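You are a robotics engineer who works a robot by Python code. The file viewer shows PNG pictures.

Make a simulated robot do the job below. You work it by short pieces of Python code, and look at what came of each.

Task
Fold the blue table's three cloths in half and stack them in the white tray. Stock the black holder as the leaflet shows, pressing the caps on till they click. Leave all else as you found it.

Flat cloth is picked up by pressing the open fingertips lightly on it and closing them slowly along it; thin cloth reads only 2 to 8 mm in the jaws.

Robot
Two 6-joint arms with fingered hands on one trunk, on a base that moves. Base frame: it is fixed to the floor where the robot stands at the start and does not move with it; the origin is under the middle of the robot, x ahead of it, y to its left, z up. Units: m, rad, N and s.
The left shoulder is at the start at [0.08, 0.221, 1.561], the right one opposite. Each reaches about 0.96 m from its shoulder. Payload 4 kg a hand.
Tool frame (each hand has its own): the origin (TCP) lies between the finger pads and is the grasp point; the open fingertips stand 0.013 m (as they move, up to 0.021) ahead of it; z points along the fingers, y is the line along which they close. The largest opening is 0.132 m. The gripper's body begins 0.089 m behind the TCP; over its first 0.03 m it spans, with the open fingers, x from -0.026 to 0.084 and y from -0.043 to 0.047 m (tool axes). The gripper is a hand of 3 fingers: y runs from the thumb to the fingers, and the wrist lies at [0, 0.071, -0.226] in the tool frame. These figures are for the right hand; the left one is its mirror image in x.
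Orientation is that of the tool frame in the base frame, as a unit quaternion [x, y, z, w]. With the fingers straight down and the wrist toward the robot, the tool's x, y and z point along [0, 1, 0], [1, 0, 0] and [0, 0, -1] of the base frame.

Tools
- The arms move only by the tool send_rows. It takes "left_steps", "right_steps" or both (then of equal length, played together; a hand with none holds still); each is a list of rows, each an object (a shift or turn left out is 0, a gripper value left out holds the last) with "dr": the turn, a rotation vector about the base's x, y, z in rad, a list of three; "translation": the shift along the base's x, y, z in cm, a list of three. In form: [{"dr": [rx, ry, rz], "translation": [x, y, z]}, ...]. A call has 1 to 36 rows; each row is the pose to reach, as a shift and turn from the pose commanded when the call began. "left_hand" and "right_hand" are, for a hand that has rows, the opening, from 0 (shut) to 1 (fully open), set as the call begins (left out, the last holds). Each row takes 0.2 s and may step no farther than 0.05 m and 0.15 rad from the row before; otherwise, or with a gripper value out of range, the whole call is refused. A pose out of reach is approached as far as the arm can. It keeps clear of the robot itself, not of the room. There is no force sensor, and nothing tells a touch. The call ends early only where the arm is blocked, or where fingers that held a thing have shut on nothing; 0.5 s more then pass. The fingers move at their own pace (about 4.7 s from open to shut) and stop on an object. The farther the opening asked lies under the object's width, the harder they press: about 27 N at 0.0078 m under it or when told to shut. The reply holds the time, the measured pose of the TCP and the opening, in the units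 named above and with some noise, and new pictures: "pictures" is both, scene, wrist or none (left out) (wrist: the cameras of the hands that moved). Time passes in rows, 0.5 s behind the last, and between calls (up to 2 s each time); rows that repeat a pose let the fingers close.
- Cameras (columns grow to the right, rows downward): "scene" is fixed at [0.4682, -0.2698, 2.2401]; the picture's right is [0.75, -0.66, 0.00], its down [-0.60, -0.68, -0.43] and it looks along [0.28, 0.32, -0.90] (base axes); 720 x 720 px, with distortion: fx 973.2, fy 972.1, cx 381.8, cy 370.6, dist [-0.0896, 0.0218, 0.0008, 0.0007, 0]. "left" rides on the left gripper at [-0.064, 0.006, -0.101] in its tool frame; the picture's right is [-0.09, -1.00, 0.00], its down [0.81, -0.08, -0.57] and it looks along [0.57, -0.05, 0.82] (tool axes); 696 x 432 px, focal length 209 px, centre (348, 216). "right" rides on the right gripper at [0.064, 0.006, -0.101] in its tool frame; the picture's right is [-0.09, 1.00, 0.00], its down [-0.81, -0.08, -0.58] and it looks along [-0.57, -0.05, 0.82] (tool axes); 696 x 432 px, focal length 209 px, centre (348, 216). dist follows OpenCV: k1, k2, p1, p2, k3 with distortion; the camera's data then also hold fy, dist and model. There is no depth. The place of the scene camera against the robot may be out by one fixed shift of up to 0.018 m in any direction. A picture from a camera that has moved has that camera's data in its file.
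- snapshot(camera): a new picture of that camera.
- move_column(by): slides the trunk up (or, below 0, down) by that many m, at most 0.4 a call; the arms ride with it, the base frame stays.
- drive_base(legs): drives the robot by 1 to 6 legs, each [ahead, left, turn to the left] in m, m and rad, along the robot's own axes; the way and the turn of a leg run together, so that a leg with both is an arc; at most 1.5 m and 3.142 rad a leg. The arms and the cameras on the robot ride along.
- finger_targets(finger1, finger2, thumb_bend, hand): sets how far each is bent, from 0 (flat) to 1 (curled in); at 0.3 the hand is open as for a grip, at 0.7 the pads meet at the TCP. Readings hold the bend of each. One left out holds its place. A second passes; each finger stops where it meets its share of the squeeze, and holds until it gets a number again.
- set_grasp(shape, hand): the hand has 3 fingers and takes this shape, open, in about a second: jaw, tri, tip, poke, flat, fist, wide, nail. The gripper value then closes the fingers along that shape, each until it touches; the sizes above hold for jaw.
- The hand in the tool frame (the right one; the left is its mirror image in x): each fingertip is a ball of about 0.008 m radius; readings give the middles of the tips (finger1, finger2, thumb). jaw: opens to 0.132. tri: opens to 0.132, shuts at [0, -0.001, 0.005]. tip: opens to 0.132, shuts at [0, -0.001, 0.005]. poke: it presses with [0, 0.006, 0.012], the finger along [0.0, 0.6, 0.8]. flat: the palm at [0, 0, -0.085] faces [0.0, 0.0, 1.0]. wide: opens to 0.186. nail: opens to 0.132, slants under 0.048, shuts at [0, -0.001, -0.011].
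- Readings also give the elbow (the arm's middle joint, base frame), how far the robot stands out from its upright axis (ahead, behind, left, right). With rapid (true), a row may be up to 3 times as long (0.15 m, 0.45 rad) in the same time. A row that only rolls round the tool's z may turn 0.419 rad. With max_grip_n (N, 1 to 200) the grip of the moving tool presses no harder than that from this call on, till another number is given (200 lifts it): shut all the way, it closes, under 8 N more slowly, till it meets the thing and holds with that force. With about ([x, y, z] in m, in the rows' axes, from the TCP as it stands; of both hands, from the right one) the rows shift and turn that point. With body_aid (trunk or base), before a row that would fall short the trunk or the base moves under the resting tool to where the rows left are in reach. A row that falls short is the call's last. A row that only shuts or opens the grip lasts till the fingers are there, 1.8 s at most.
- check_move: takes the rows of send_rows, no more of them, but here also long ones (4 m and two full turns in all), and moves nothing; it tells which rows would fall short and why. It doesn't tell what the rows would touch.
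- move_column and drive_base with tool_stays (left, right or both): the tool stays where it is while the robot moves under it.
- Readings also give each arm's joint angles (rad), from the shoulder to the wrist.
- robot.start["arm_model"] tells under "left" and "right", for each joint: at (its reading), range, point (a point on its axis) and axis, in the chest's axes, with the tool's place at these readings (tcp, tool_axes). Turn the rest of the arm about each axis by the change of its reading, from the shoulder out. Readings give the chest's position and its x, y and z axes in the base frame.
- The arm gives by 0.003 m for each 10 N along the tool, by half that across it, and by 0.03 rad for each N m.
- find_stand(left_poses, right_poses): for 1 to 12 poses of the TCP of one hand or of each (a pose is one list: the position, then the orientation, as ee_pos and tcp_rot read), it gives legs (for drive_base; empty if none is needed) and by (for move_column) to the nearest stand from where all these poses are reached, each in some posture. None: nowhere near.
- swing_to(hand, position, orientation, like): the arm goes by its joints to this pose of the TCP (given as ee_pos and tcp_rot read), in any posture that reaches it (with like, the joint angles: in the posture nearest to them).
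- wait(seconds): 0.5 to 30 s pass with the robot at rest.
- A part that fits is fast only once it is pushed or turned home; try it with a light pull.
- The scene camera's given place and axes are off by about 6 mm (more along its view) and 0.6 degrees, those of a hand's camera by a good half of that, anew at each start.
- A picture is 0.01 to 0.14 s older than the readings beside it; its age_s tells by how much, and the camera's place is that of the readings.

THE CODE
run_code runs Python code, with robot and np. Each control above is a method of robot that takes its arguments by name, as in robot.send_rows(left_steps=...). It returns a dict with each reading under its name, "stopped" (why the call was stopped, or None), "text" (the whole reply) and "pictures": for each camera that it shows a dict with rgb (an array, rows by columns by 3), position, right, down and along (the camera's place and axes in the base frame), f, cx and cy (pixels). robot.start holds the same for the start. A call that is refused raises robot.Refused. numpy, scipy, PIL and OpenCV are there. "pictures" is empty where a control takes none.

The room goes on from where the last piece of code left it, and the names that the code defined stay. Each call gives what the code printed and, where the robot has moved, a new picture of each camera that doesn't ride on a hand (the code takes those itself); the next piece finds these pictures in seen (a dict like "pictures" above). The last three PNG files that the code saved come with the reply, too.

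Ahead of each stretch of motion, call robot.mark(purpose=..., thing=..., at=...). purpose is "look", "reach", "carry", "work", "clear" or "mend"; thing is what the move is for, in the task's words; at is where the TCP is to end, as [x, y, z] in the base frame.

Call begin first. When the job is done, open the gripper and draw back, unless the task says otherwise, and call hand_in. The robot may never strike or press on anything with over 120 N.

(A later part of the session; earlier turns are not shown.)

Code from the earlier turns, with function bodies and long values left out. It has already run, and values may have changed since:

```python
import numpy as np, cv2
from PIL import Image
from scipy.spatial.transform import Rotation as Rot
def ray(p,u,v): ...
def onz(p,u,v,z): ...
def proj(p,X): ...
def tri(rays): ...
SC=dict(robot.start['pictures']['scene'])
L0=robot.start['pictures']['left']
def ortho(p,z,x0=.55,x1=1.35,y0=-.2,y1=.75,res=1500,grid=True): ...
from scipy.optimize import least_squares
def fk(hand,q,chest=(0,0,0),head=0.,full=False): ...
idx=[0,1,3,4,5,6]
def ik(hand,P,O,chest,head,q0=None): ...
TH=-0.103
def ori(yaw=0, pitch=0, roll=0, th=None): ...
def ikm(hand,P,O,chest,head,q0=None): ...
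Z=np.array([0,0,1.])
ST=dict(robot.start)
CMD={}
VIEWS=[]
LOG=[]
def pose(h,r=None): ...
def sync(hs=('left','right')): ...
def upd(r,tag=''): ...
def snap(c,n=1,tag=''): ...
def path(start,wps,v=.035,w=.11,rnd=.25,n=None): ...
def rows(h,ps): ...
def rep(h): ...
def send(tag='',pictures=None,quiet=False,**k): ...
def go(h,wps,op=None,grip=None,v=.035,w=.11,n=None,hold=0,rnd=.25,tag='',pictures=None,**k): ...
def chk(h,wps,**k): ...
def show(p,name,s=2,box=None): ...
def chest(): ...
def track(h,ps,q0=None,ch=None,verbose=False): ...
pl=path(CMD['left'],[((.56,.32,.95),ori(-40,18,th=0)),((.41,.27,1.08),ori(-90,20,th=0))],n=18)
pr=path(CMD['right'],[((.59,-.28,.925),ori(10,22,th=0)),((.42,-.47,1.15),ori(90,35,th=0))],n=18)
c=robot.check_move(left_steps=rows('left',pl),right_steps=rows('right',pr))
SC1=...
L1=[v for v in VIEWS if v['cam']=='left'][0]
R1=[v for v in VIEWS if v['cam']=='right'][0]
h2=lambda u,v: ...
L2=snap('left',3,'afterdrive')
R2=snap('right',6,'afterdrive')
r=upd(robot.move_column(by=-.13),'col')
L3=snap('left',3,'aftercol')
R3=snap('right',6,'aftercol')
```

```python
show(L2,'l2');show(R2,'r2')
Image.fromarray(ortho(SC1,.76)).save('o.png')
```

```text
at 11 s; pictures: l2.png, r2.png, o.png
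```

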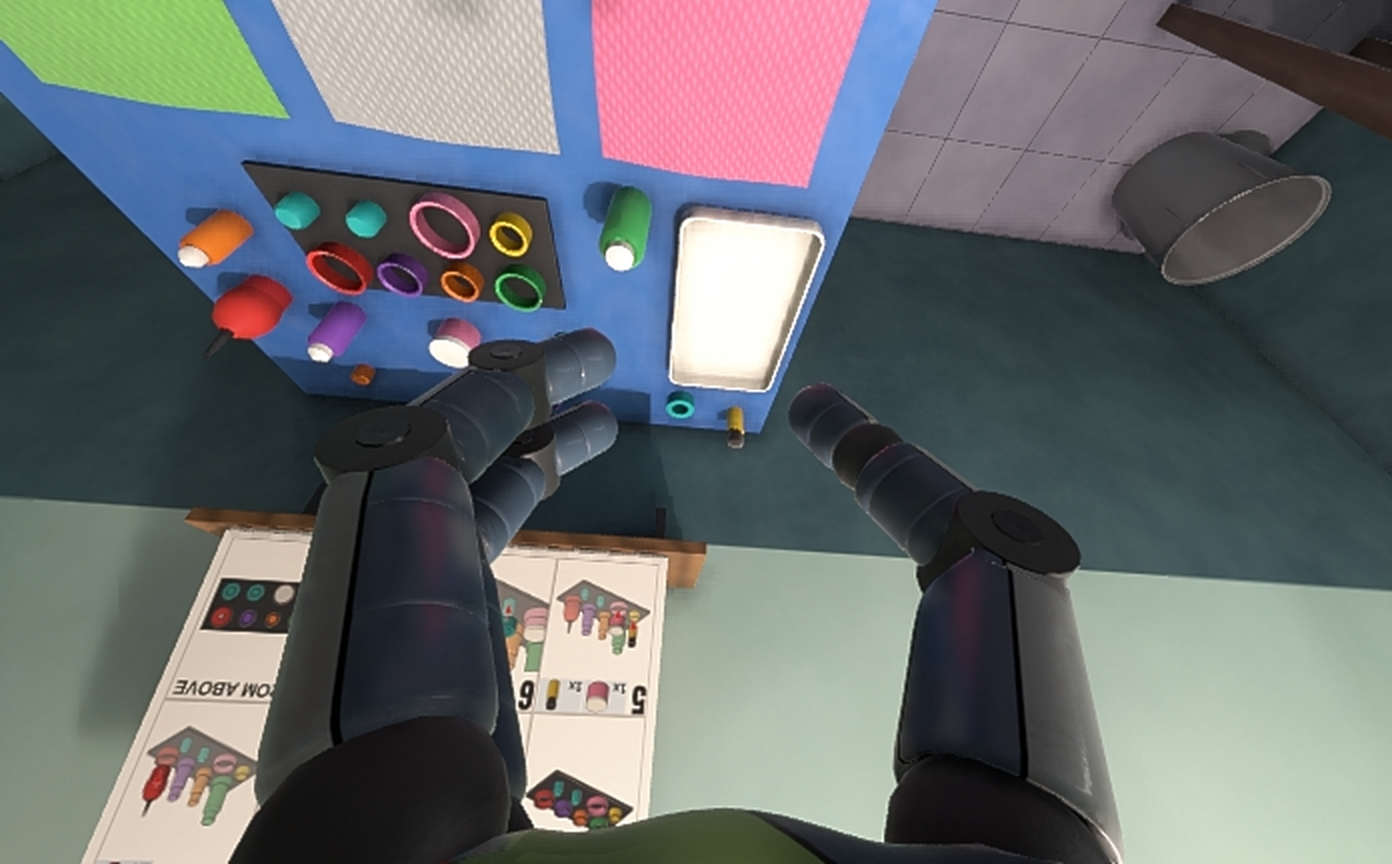

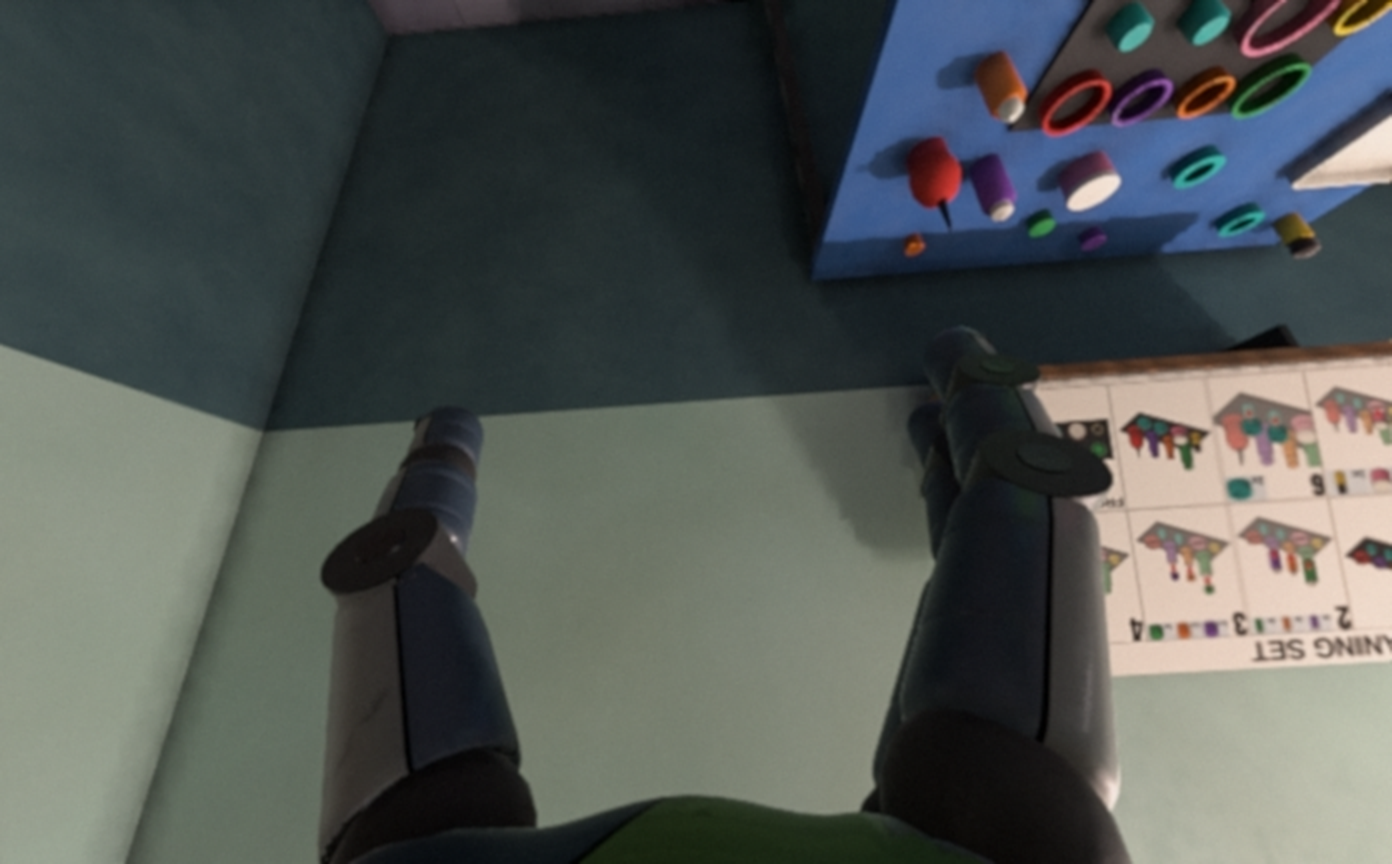

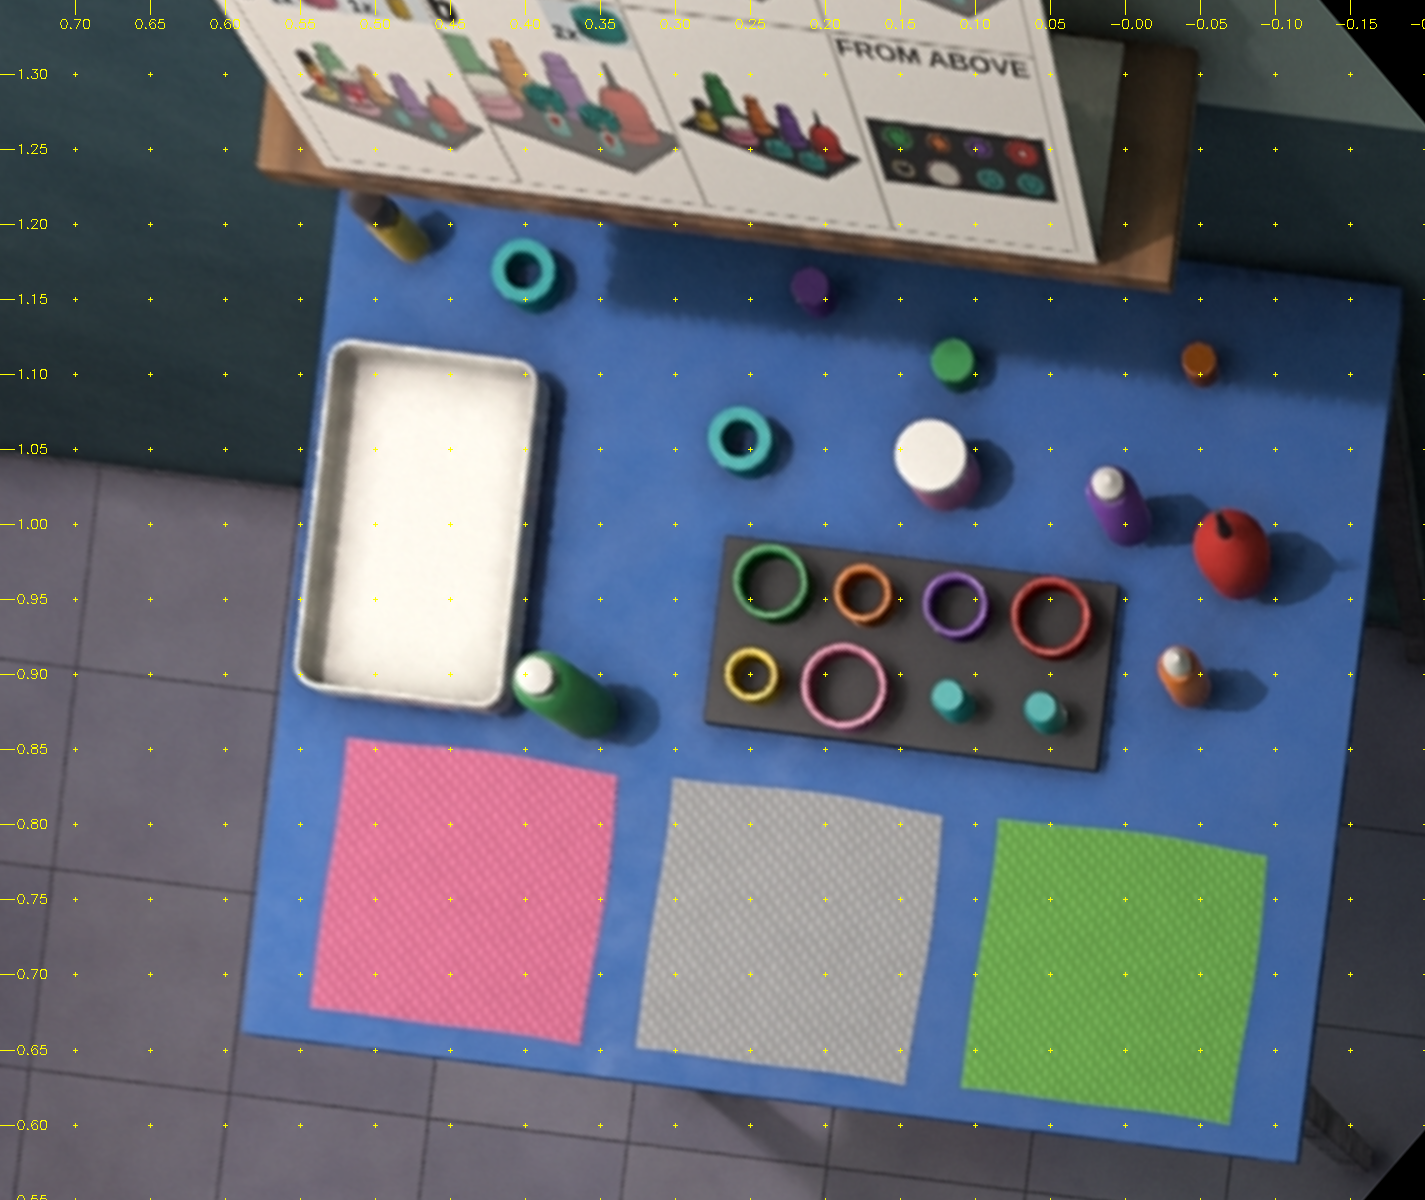

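```python
TH=-0.123
U=np.array([np.cos(TH),np.sin(TH),0]);V=np.array([-np.sin(TH),np.cos(TH),0])
def o2s(c,r): return tuple(proj(SC1,[1.35-r/1500,.75-c/1500,.76])[0])
OBS=[]
def add(p,d,f=h2,sg=.6):
    for k,uv in d.items(): OBS.append((p,k,np.array(f(*uv)),sg))
add(SC1,dict(pFL=(346,738),pFR=(617,775),pNR=(580,1045),pNL=(310,1007),gFL=(672,778),gFR=(943,816),gNR=(905,1085),gNL=(635,1047),eFL=(998,818),eFR=(1268,856),eNR=(1230,1126),eNL=(960,1087),tNL=(241,1031),tNR=(1299,1163),tFR=(1403,288),hNL=(705,720),hNR=(1099,769),hFR=(1119,584),hFL=(727,535),sFL=(257,166),sFR=(1172,287)),o2s,.5)
add(L0,dict(gFL=(289,146),gNL=(612,229),pFR=(314,219),pNR=(608,290),pNL=(586,485),hNL=(191,82),tNL=(607,520)))
add(L1,dict(eNR=(364,256),eNL=(542,293),gNR=(575,297),gNL=(727,328),pNR=(756,333),pNL=(887,360),tNL=(928,351),tNR=(307,229),gFL=(693,415),pFR=(716,418),sFL=(747,627)))
add(L2,dict(eFR=(43,82),eFL=(290,118),gFR=(335,121),gFL=(560,154),pFR=(603,157),pFL=(808,187),hNR=(242,163),hNL=(547,199),hFL=(565,309),tFL=(761,432),tFR=(307,393),sFL=(706,555),sFR=(184,519)))
add(L3,dict(eFL=(167,196),gFR=(226,198),gFL=(517,238),pFR=(571,240),pFL=(830,274),hNR=(116,247),hNL=(503,288),tFL=(765,505),sFL=(703,704),sFR=(60,679)))
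add(R1,dict(eNR=(1095,83),eNL=(1259,88),eFR=(970,230),eFL=(1097,231),gFR=(1116,231),gFL=(1236,232),pFR=(1255,232),gNR=(1294,88),tNR=(1067,55),tFR=(837,367),hNR=(1028,255),hNL=(1187,253)),sg=1)
add(R2,dict(tFR=(813,279),hFR=(1008,130)),sg=1)
add(R3,dict(tFR=(825,351),eFR=(1056,13),hNR=(1187,77)),sg=1)
CAL={c:np.zeros(6) for c in('scene','left','right')}
def cal(p,x=None):
    c=p.get('cam');x=CAL[c] if x is None else x
    Rm=np.array([p['right'],p['down'],p['along']]).T
    u_,_,vt=np.linalg.svd(Rm);Rm=u_@vt
    q=dict(p);q['position']=np.array(p['position'])+Rm@x[:3]
    R2_=Rm@Rot.from_rotvec(x[3:6]).as_matrix();q['right'],q['down'],q['along']=R2_.T
    if c!='scene': q['cx']=p['cx']-.5;q['cy']=p['cy']-.5
    return q
L0['cam']='left';SC['cam']='scene'
names=sorted({o[1] for o in OBS})
def init(n):
    for p,k,uv,s in OBS:
        if k==n: return onz(p,*uv,1.01 if n[0]=='s' else .76)
X0=np.array([init(n) for n in names])
vids=[];[vids.append(o[0]) for o in OBS if not any(o[0] is v for v in vids)]
def res(x):
    C={'scene':x[:6],'left':x[6:12],'right':x[12:18]};zs=dict(zip('cths',x[18:22]));b=x[22:25]
    XY=x[25:].reshape(-1,2);r=[]
    for v in vids:
        q=cal(v,C[v['cam']])
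        if v.get('tag') in('afterdrive','aftercol'):
            Rb=Rot.from_euler('z',b[2]).as_matrix();c0=np.array([.335,.195,0])
            q['position']=Rb@(q['position']-c0)+c0+[b[0],b[1],0]
            for k in('right','down','along'): q[k]=Rb@q[k]
        oo=[o for o in OBS if o[0] is v]
        X=np.array([[*XY[names.index(o[1])],zs['c' if o[1][0] in 'pge' else o[1][0]]] for o in oo])
        r.append(((proj(q,X)-np.array([o[2] for o in oo]))/np.array([o[3] for o in oo])[:,None]).ravel())
    r+=[x[:3]/.012,x[3:6]/.01,x[6:9]/.0025,x[9:12]/.005,x[12:15]/.0025,x[15:18]/.005,b/[.003,.003,.004]]
    return np.concatenate(r)
sol=least_squares(res,np.r_[np.zeros(18),.762,.76,.765,1.01,0,0,0,X0[:,:2].ravel()],x_scale=.01,loss='soft_l1')
x=sol.x;sd=np.sqrt(np.diag(np.linalg.inv(sol.jac.T@sol.jac)))
print('rms',np.sqrt(np.mean(sol.fun**2)),np.abs(sol.fun).max())
print(x[:6],x[6:12],x[12:18],x[18:22],x[22:25],sep='\n');print('sd',sd[:25])
for n,p in zip(names,x[25:].reshape(-1,2)): print(n,p)
```

```text
rms 0.6271346261993889 3.2405704981595136
[ 0.0055 -0.0148  0.0177 -0.0164 -0.0016  0.0085]
[-0.0031  0.0001  0.0014  0.0023  0.0012  0.0017]
[ 0.0002  0.0007 -0.0019  0.0033  0.0016  0.0001]
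[0.7631 0.7601 0.7665 1.0104]
[ 0.001  -0.0006  0.0001]
sd [0.0062 0.0089 0.0045 0.0056 0.0039 0.0033 0.001  0.0017 0.0018 0.0021 0.0025 0.002  0.0021 0.0022 0.0024 0.0036 0.0028 0.003  0.0023 0.0026 0.0023 0.0024
 0.0012 0.0014 0.0022]
eFL [0.7981 0.0765]
eFR [ 0.7731 -0.1007]
eNL [0.6224 0.1031]
eNR [ 0.5958 -0.0745]
gFL [0.8264 0.2896]
gFR [0.8003 0.1126]
gNL [0.65   0.3158]
gNR [0.6243 0.1391]
hFL [0.9837 0.2504]
hFR [ 0.9506 -0.0053]
hNL [0.8623 0.2663]
hNR [0.8292 0.0088]
pFL [0.8537 0.5025]
pFR [0.8284 0.3258]
pNL [0.6778 0.5283]
pNR [0.6525 0.3525]
sFL [1.1009 0.417 ]
sFR [ 1.0351 -0.0769]
tFL [1.2359 0.5015]
tFR [ 1.1457 -0.1923]
tNL [0.6619 0.575 ]
tNR [ 0.5714 -0.1187]
at 11 s; pictures: none, as the robot has not moved
```

```python
CAL['scene']=x[:6].copy();CAL['left']=x[6:12].copy();CAL['right']=x[12:18].copy()
PT={n:p for n,p in zip(names,x[25:].reshape(-1,2))}
Cp=np.r_[np.mean([PT['p'+k] for k in('FL','FR','NL','NR')],0),0]+.0035*U-.0035*V
print(Cp)
Op=ori(-91.3,0,-1.5)
robot.mark(purpose='reach',thing='pink cloth',at=[*Cp[:2],.775])
w=[(Cp+.84*Z,Op)]
track('left',path(CMD['left'],w))
go('left',w,tag='pink_above');L4=snap('left',3,'pink_above')
go('left',[(Cp+.779*Z,Op)],v=.02,tag='pink_near');print(ST['left_fingertips']);L5=snap('left',3,'pink_near')
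show(L4,'l4');show(L5,'l5')
```

```text
[0.7562 0.4234 0.    ]
left n 6 max err 0.0000 min margin 0.31 last q [-0.04 -0.18  1.89 -0.68 -1.68 -1.66] max dq 0.1
left t=12.4 P [0.756  0.4227 0.8393] err mm [-0.2 -0.7 -0.7] rot [ 0.004 -0.002 -0.   ] w 0.0492 q [-0.04 -0.19  1.9  -0.68 -1.68 -1.66] stop None
left t=14.0 P [0.7562 0.4232 0.7786] err mm [ 0.  -0.2 -0.4] rot [ 0.004 -0.002 -0.   ] w 0.0492 q [-0.04 -0.18  1.72 -0.68 -1.54 -1.55] stop None
[[-0.0117, 0.0322, 0.0062], [0.0117, 0.0324, 0.0063], [0.0004, -0.0339, 0.0039]]
at 14 s; pictures: scene, l4.png, l5.png
```

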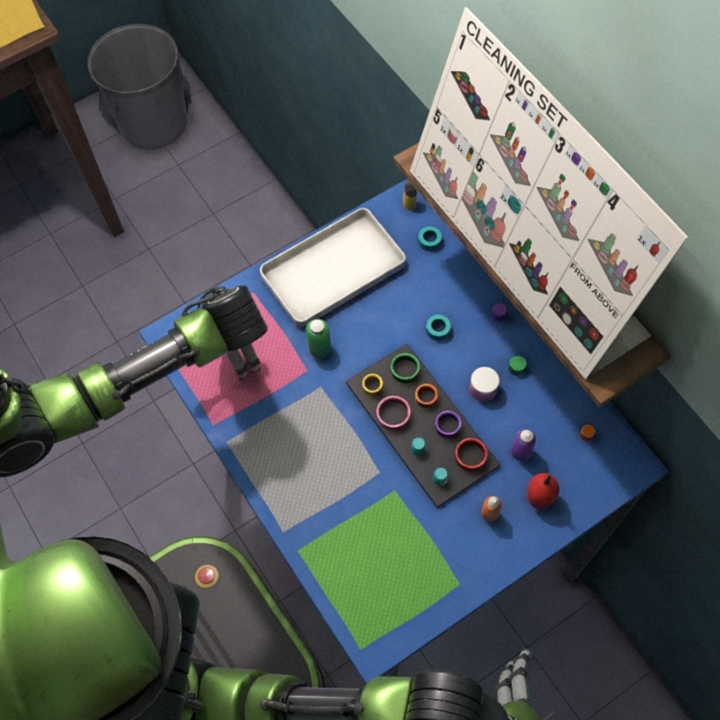

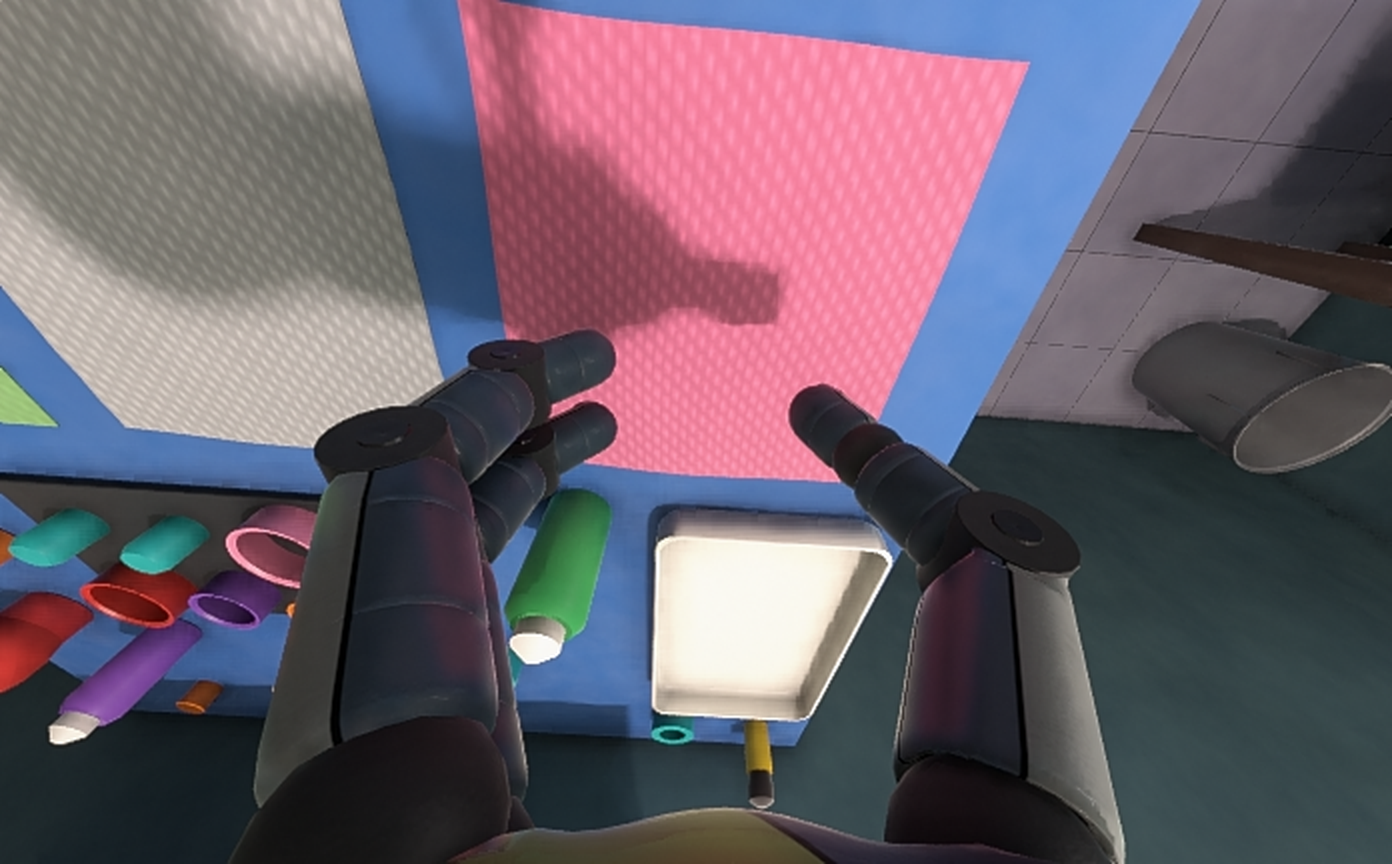

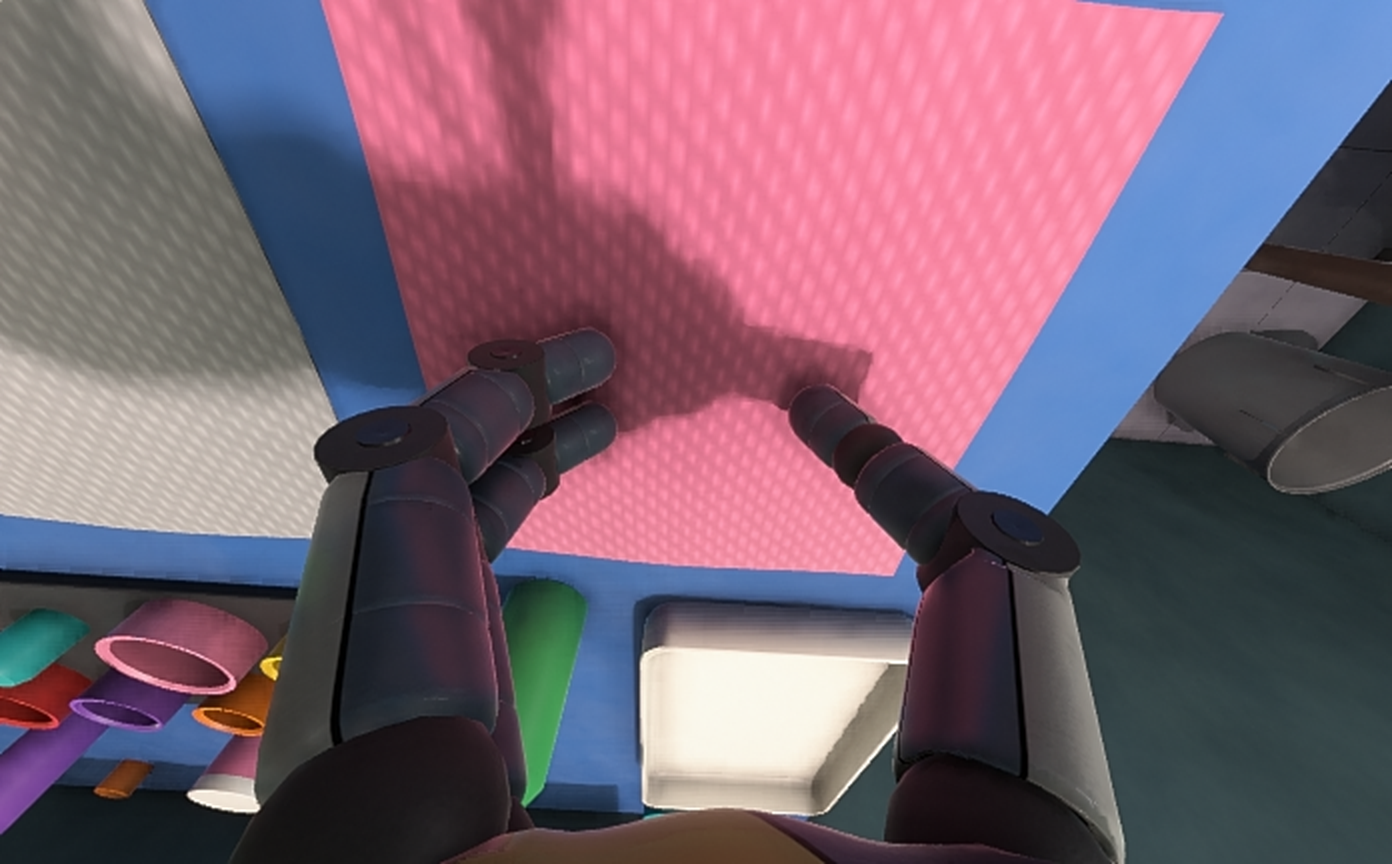

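```python
go('left',[(Cp+.7740*Z,Op)],n=2,tag='pink_touch');print(ST['left_fingertips'],ST['left_bend']);L6=snap('left',2,'pink_touch')
show(L6,'l6')
```

```text
left t=15.0 P [0.7561 0.4232 0.7751] err mm [-0.1 -0.2  1.1] rot [ 0.006 -0.002 -0.   ] w 0.0496 q [-0.04 -0.18  1.7  -0.68 -1.54 -1.54] stop None
[[-0.0117, 0.0322, 0.0062], [0.0117, 0.0324, 0.0063], [0.0004, -0.0339, 0.0039]] [0.55, 0.55, 0.55]
at 15 s; pictures: scene, l6.png
```

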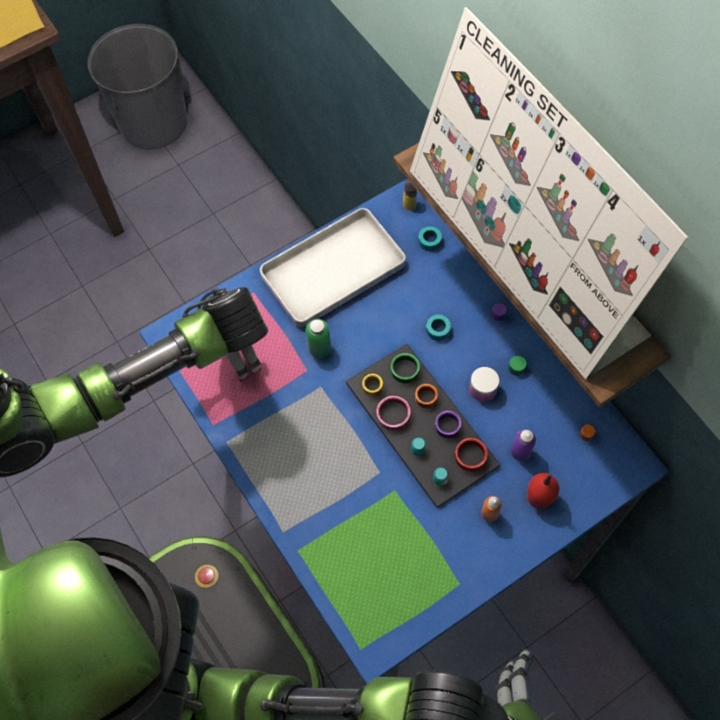

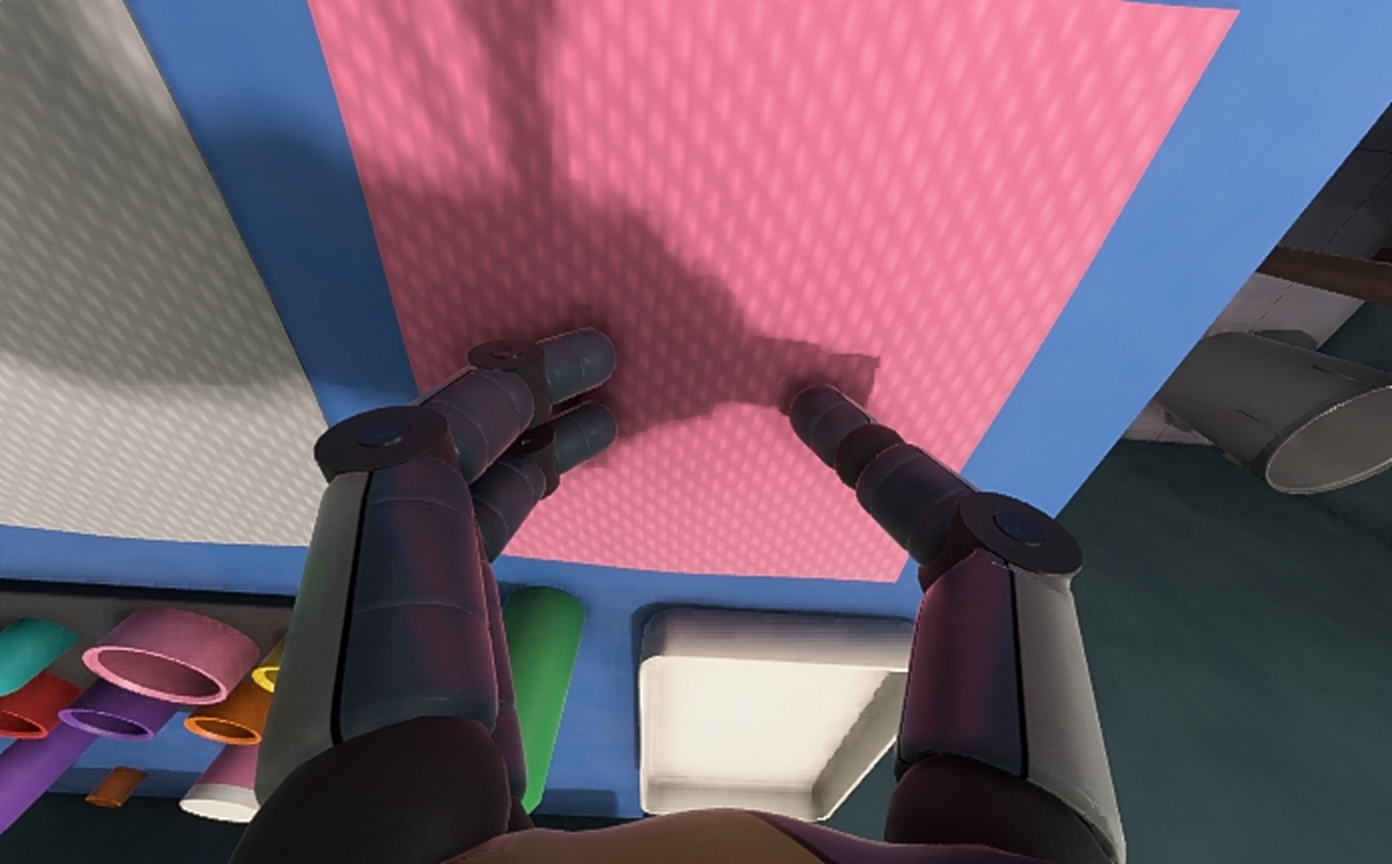

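```python
go('left',[(Cp+.7730*Z,Op)],n=9,op=0,hold=3,tag='pink_close');print(ST['left_fingertips'],ST['left_bend']);L7=snap('left',2,'pink_close')
show(L7,'l7');show(snap('scene',3),'s',4,(130,260,350,450))
```

```text
left t=18.5 P [0.7557 0.4243 0.7754] err mm [-0.5  0.9  2.4] rot [0.002 0.003 0.001] w 0.0 q [-0.04 -0.18  1.71 -0.68 -1.54 -1.55] stop stopped in row 1 (left hand): the held thing left the tool; the commanded pose is now the measured one
  !! stopped in row 1 (left hand): the held thing left the tool; the commanded pose is now the measured one ["left joints allow a turn about the tool's z of: [1.222, -0.873]"]
[[-0.0127, 0.0002, 0.0063], [0.012, 0.0005, 0.0056], [0.0005, -0.0161, 0.0044]] [0.73, 0.73, 0.66]
at 19 s; pictures: scene, l7.png, s.png
```

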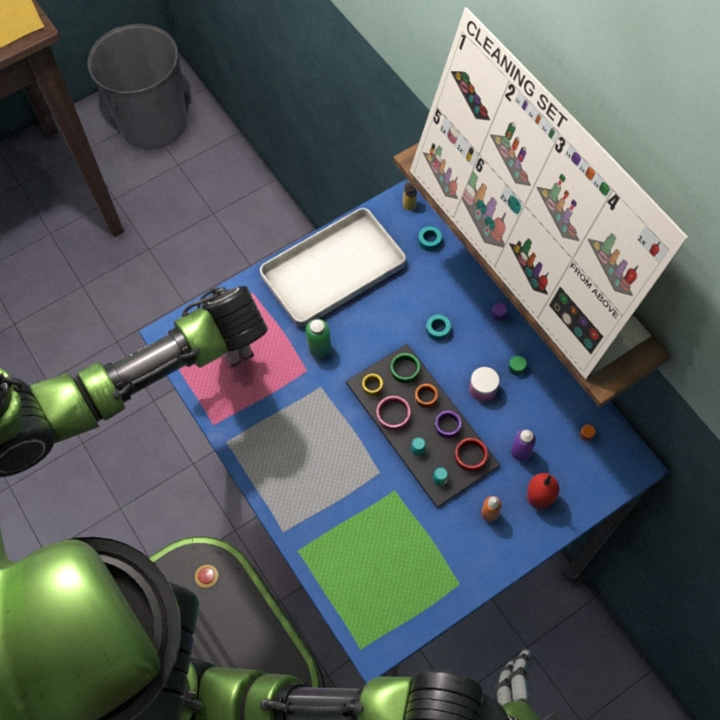

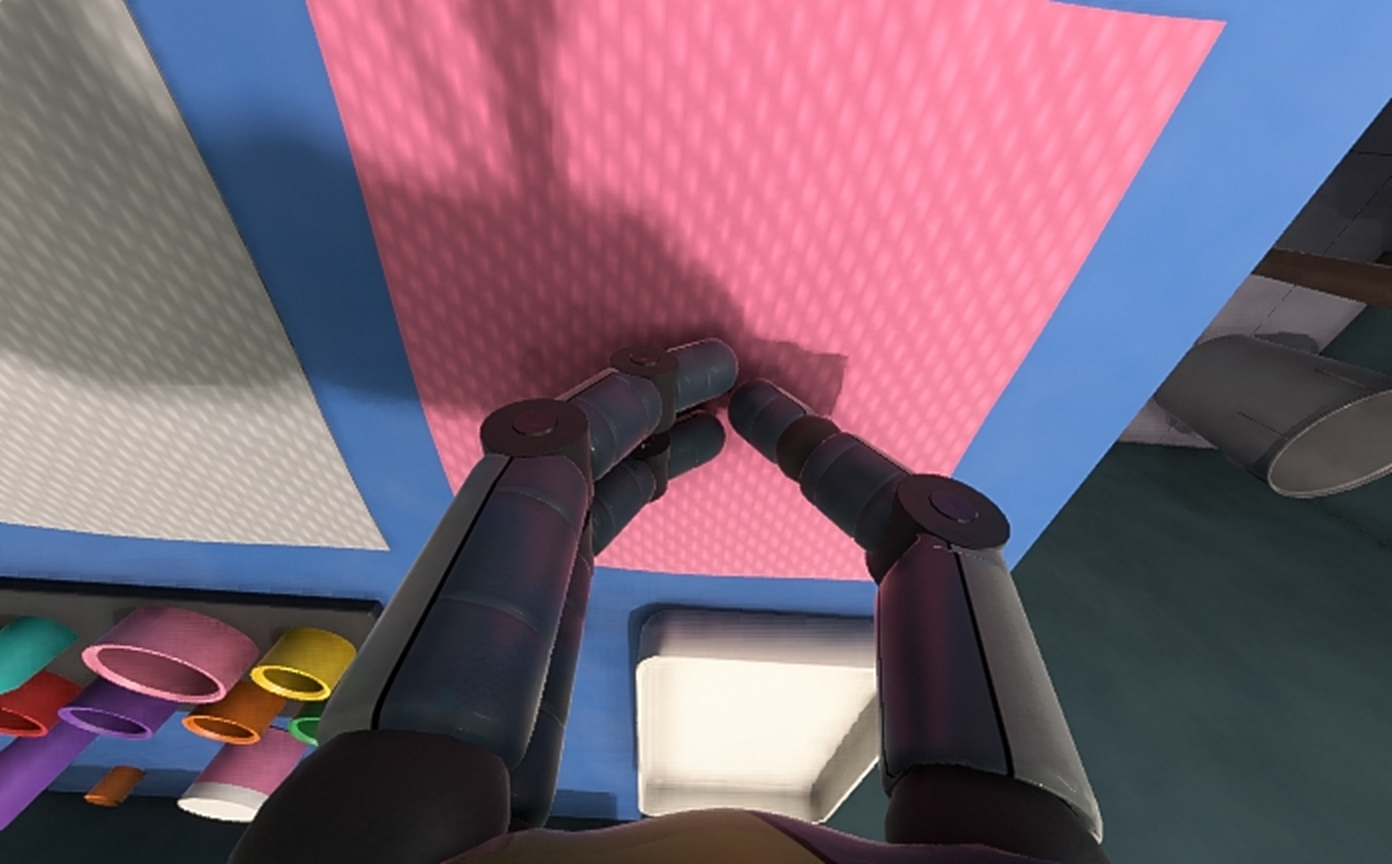

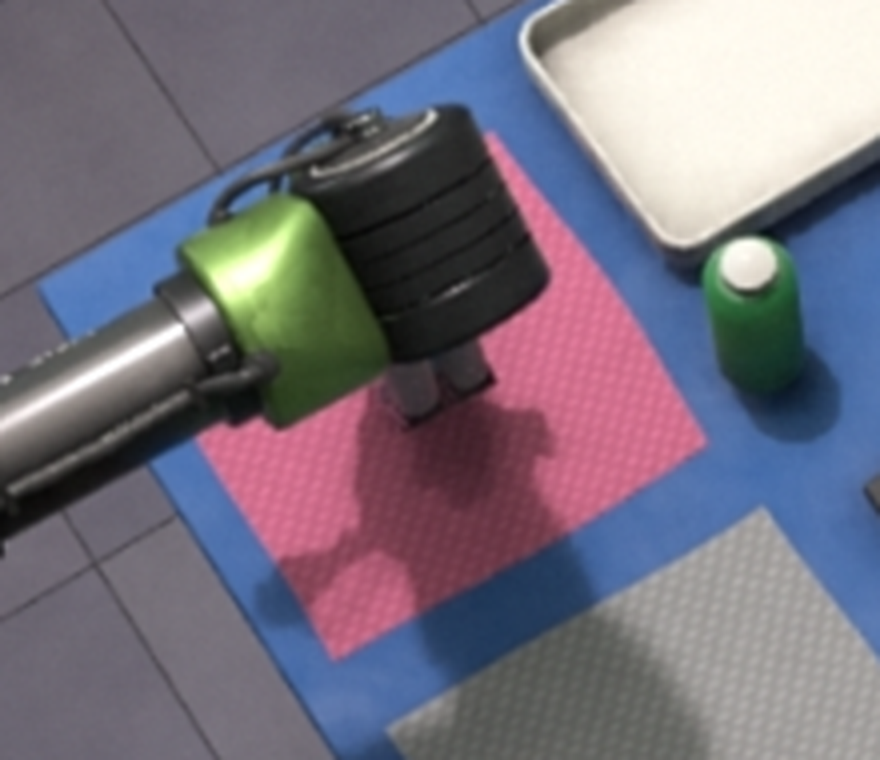

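```python
sync(['left'])
print(LOG[-1][1]['text'])
a=ortho(cal(L6),.762,.64,.88,.31,.55,3500,False);b=ortho(cal(L7),.762,.64,.88,.31,.55,3500,False)
Image.fromarray(np.hstack([a,b])).save('cmp.png')
a=ortho(cal(L4),.762,.62,.88,.1,.55,3500,True);Image.fromarray(a).save('o4.png')
```

```text
clock: 18.5
left_ee_pos: [0.7557, 0.4243, 0.7754]
left_tcp_rot: [0.997, -0.072, -0.002, 0.012]
left_width: 0.0
left_shape: jaw
left_bend: [0.73, 0.73, 0.66]
left_fingertips: [[-0.0127, 0.0002, 0.0063], [0.012, 0.0005, 0.0056], [0.0005, -0.0161, 0.0044]]
left_joint angles: [-0.037, -0.178, 0.0, 1.707, -0.675, -1.538, -1.546]
left_elbow: [0.409, 0.408, 1.056]
right_ee_pos: [0.701, -0.319, 1.0216]
right_tcp_rot: [0.049, 0.953, -0.015, 0.299]
right_width: 0.132
right_shape: jaw
right_bend: [0.3, 0.3, 0.3]
right_fingertips: [[0.0115, 0.0735, 0.0045], [-0.0124, 0.0736, 0.0052], [-0.0004, -0.0754, 0.0037]]
right_joint angles: [0.712, -0.192, 0.0, 2.328, -0.206, -1.267, -2.089]
right_elbow: [0.368, -0.01, 1.056]
left joints allow a turn about the tool's z of: [1.222, -0.873]
trunk travel left (down, up): [-0.684, 0.156]
robot x, y, heading: [0.3359, 0.1968, -0.111]
stands out: [0.44, 0.29, 0.34, 0.56]
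chest position: [0.3363, 0.1929, 1.4313]
chest axes: [[0.9943, -0.1066, -0.0008], [0.1066, 0.9943, 0.0001], [0.0008, -0.0002, 1.0]]
stopped in row 1 (left hand): the held thing left the tool; the commanded pose is now the measured one
at 19 s; pictures: cmp.png, o4.png
```

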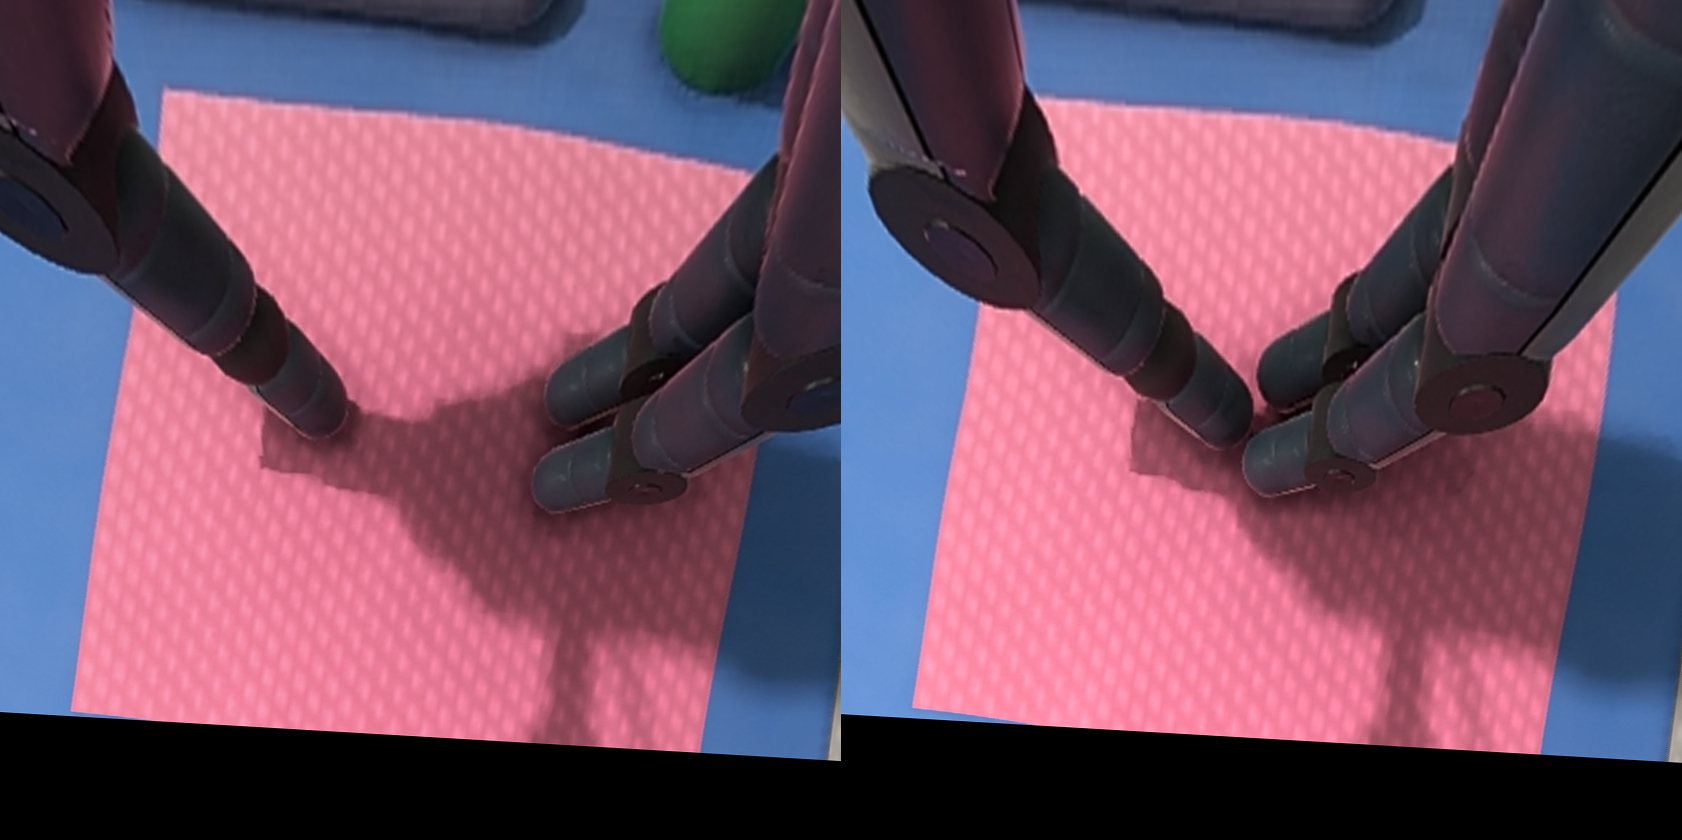

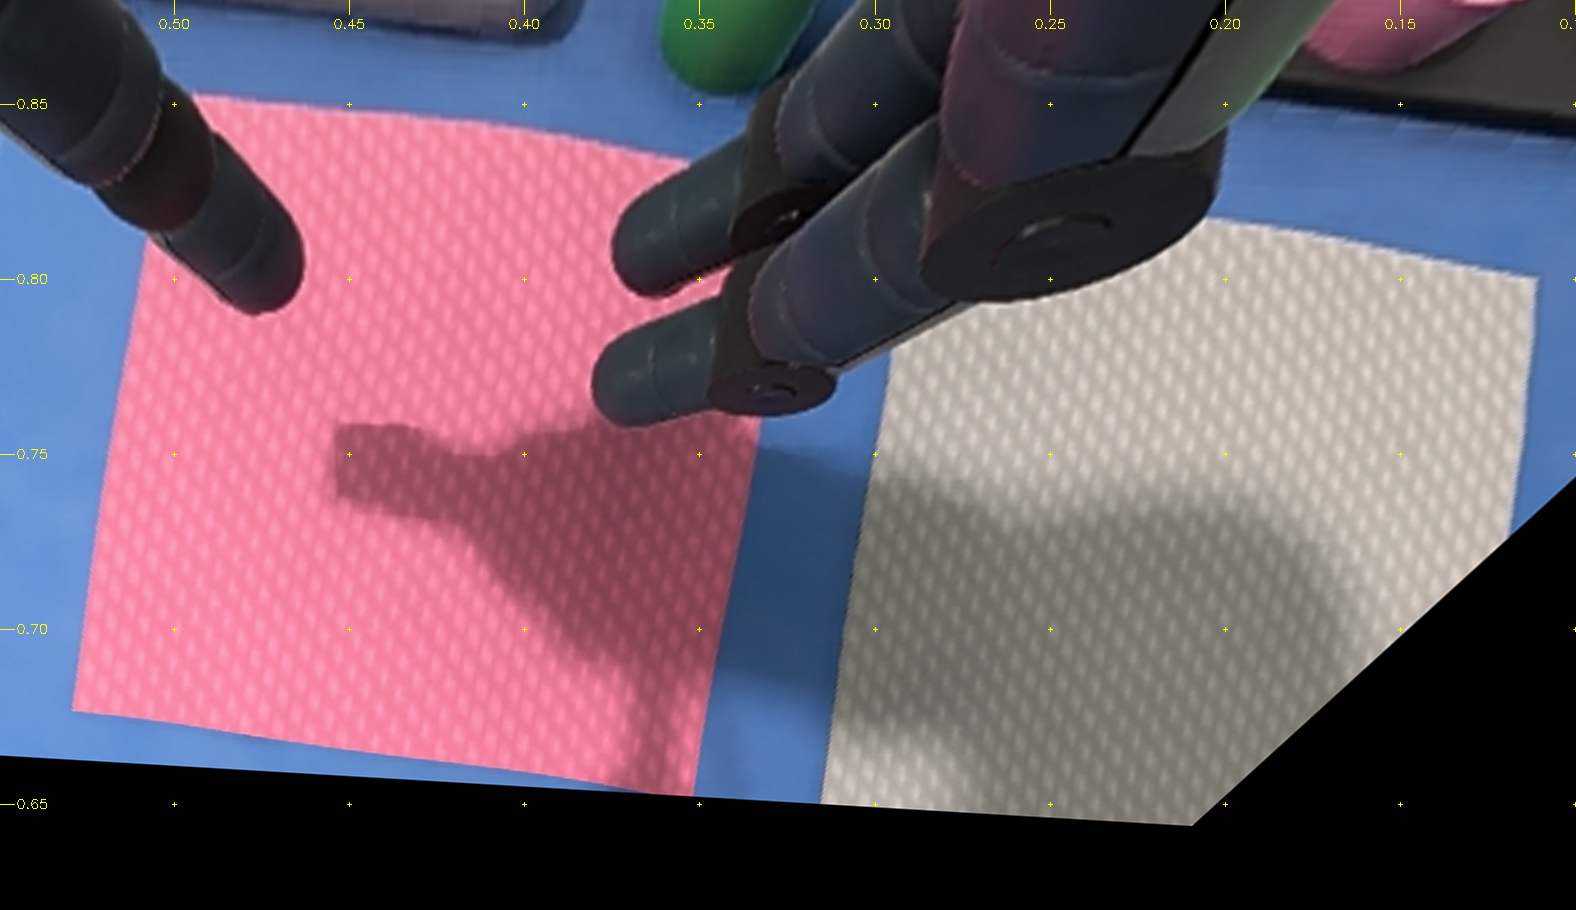

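```python
a=ortho(cal(L6),.762,.64,.88,.31,.55,3500,False);b=ortho(cal(L7),.762,.64,.88,.31,.55,3500,False)
def hp(i):
    g=np.log(cv2.cvtColor(i,cv2.COLOR_RGB2GRAY).astype(np.float32)+5);g=cv2.GaussianBlur(g,(0,0),1.5)-cv2.GaussianBlur(g,(0,0),8);return np.clip(128+g*1500,0,255).astype(np.uint8)
fl=cv2.calcOpticalFlowFarneback(hp(a),hp(b),None,.5,1,31,10,7,1.5,0)
import matplotlib;matplotlib.use('Agg');import matplotlib.pyplot as plt
f,ax=plt.subplots(1,2,figsize=(16,8))
for k in(0,1): m=ax[k].imshow(fl[...,k]/3.5,vmin=-3,vmax=3,cmap='nipy_spectral');plt.colorbar(m,ax=ax[k])
plt.tight_layout();plt.savefig('flow.png');plt.close()
show(L7,'l7c',5,(270,120,520,280))
```

```text
Traceback (most recent call last):
  File "code18", line 6, in <module>
    import matplotlib;matplotlib.use('Agg');import matplotlib.pyplot as plt
    ^^^^^^^^^^^^^^^^^
ModuleNotFoundError: No module named 'matplotlib'
at 19 s; pictures: none, as the robot has not moved
```

```python
cm=lambda v:cv2.applyColorMap(np.clip((v+3)/6*255,0,255).astype(np.uint8),cv2.COLORMAP_TURBO)[...,::-1]
Image.fromarray(np.hstack([cm(fl[...,0]/3.5),cm(fl[...,1]/3.5)])).save('flow.png')
show(L7,'l7c',5,(270,120,520,280))
```

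```text
at 19 s; pictures: flow.png, l7c.png
```

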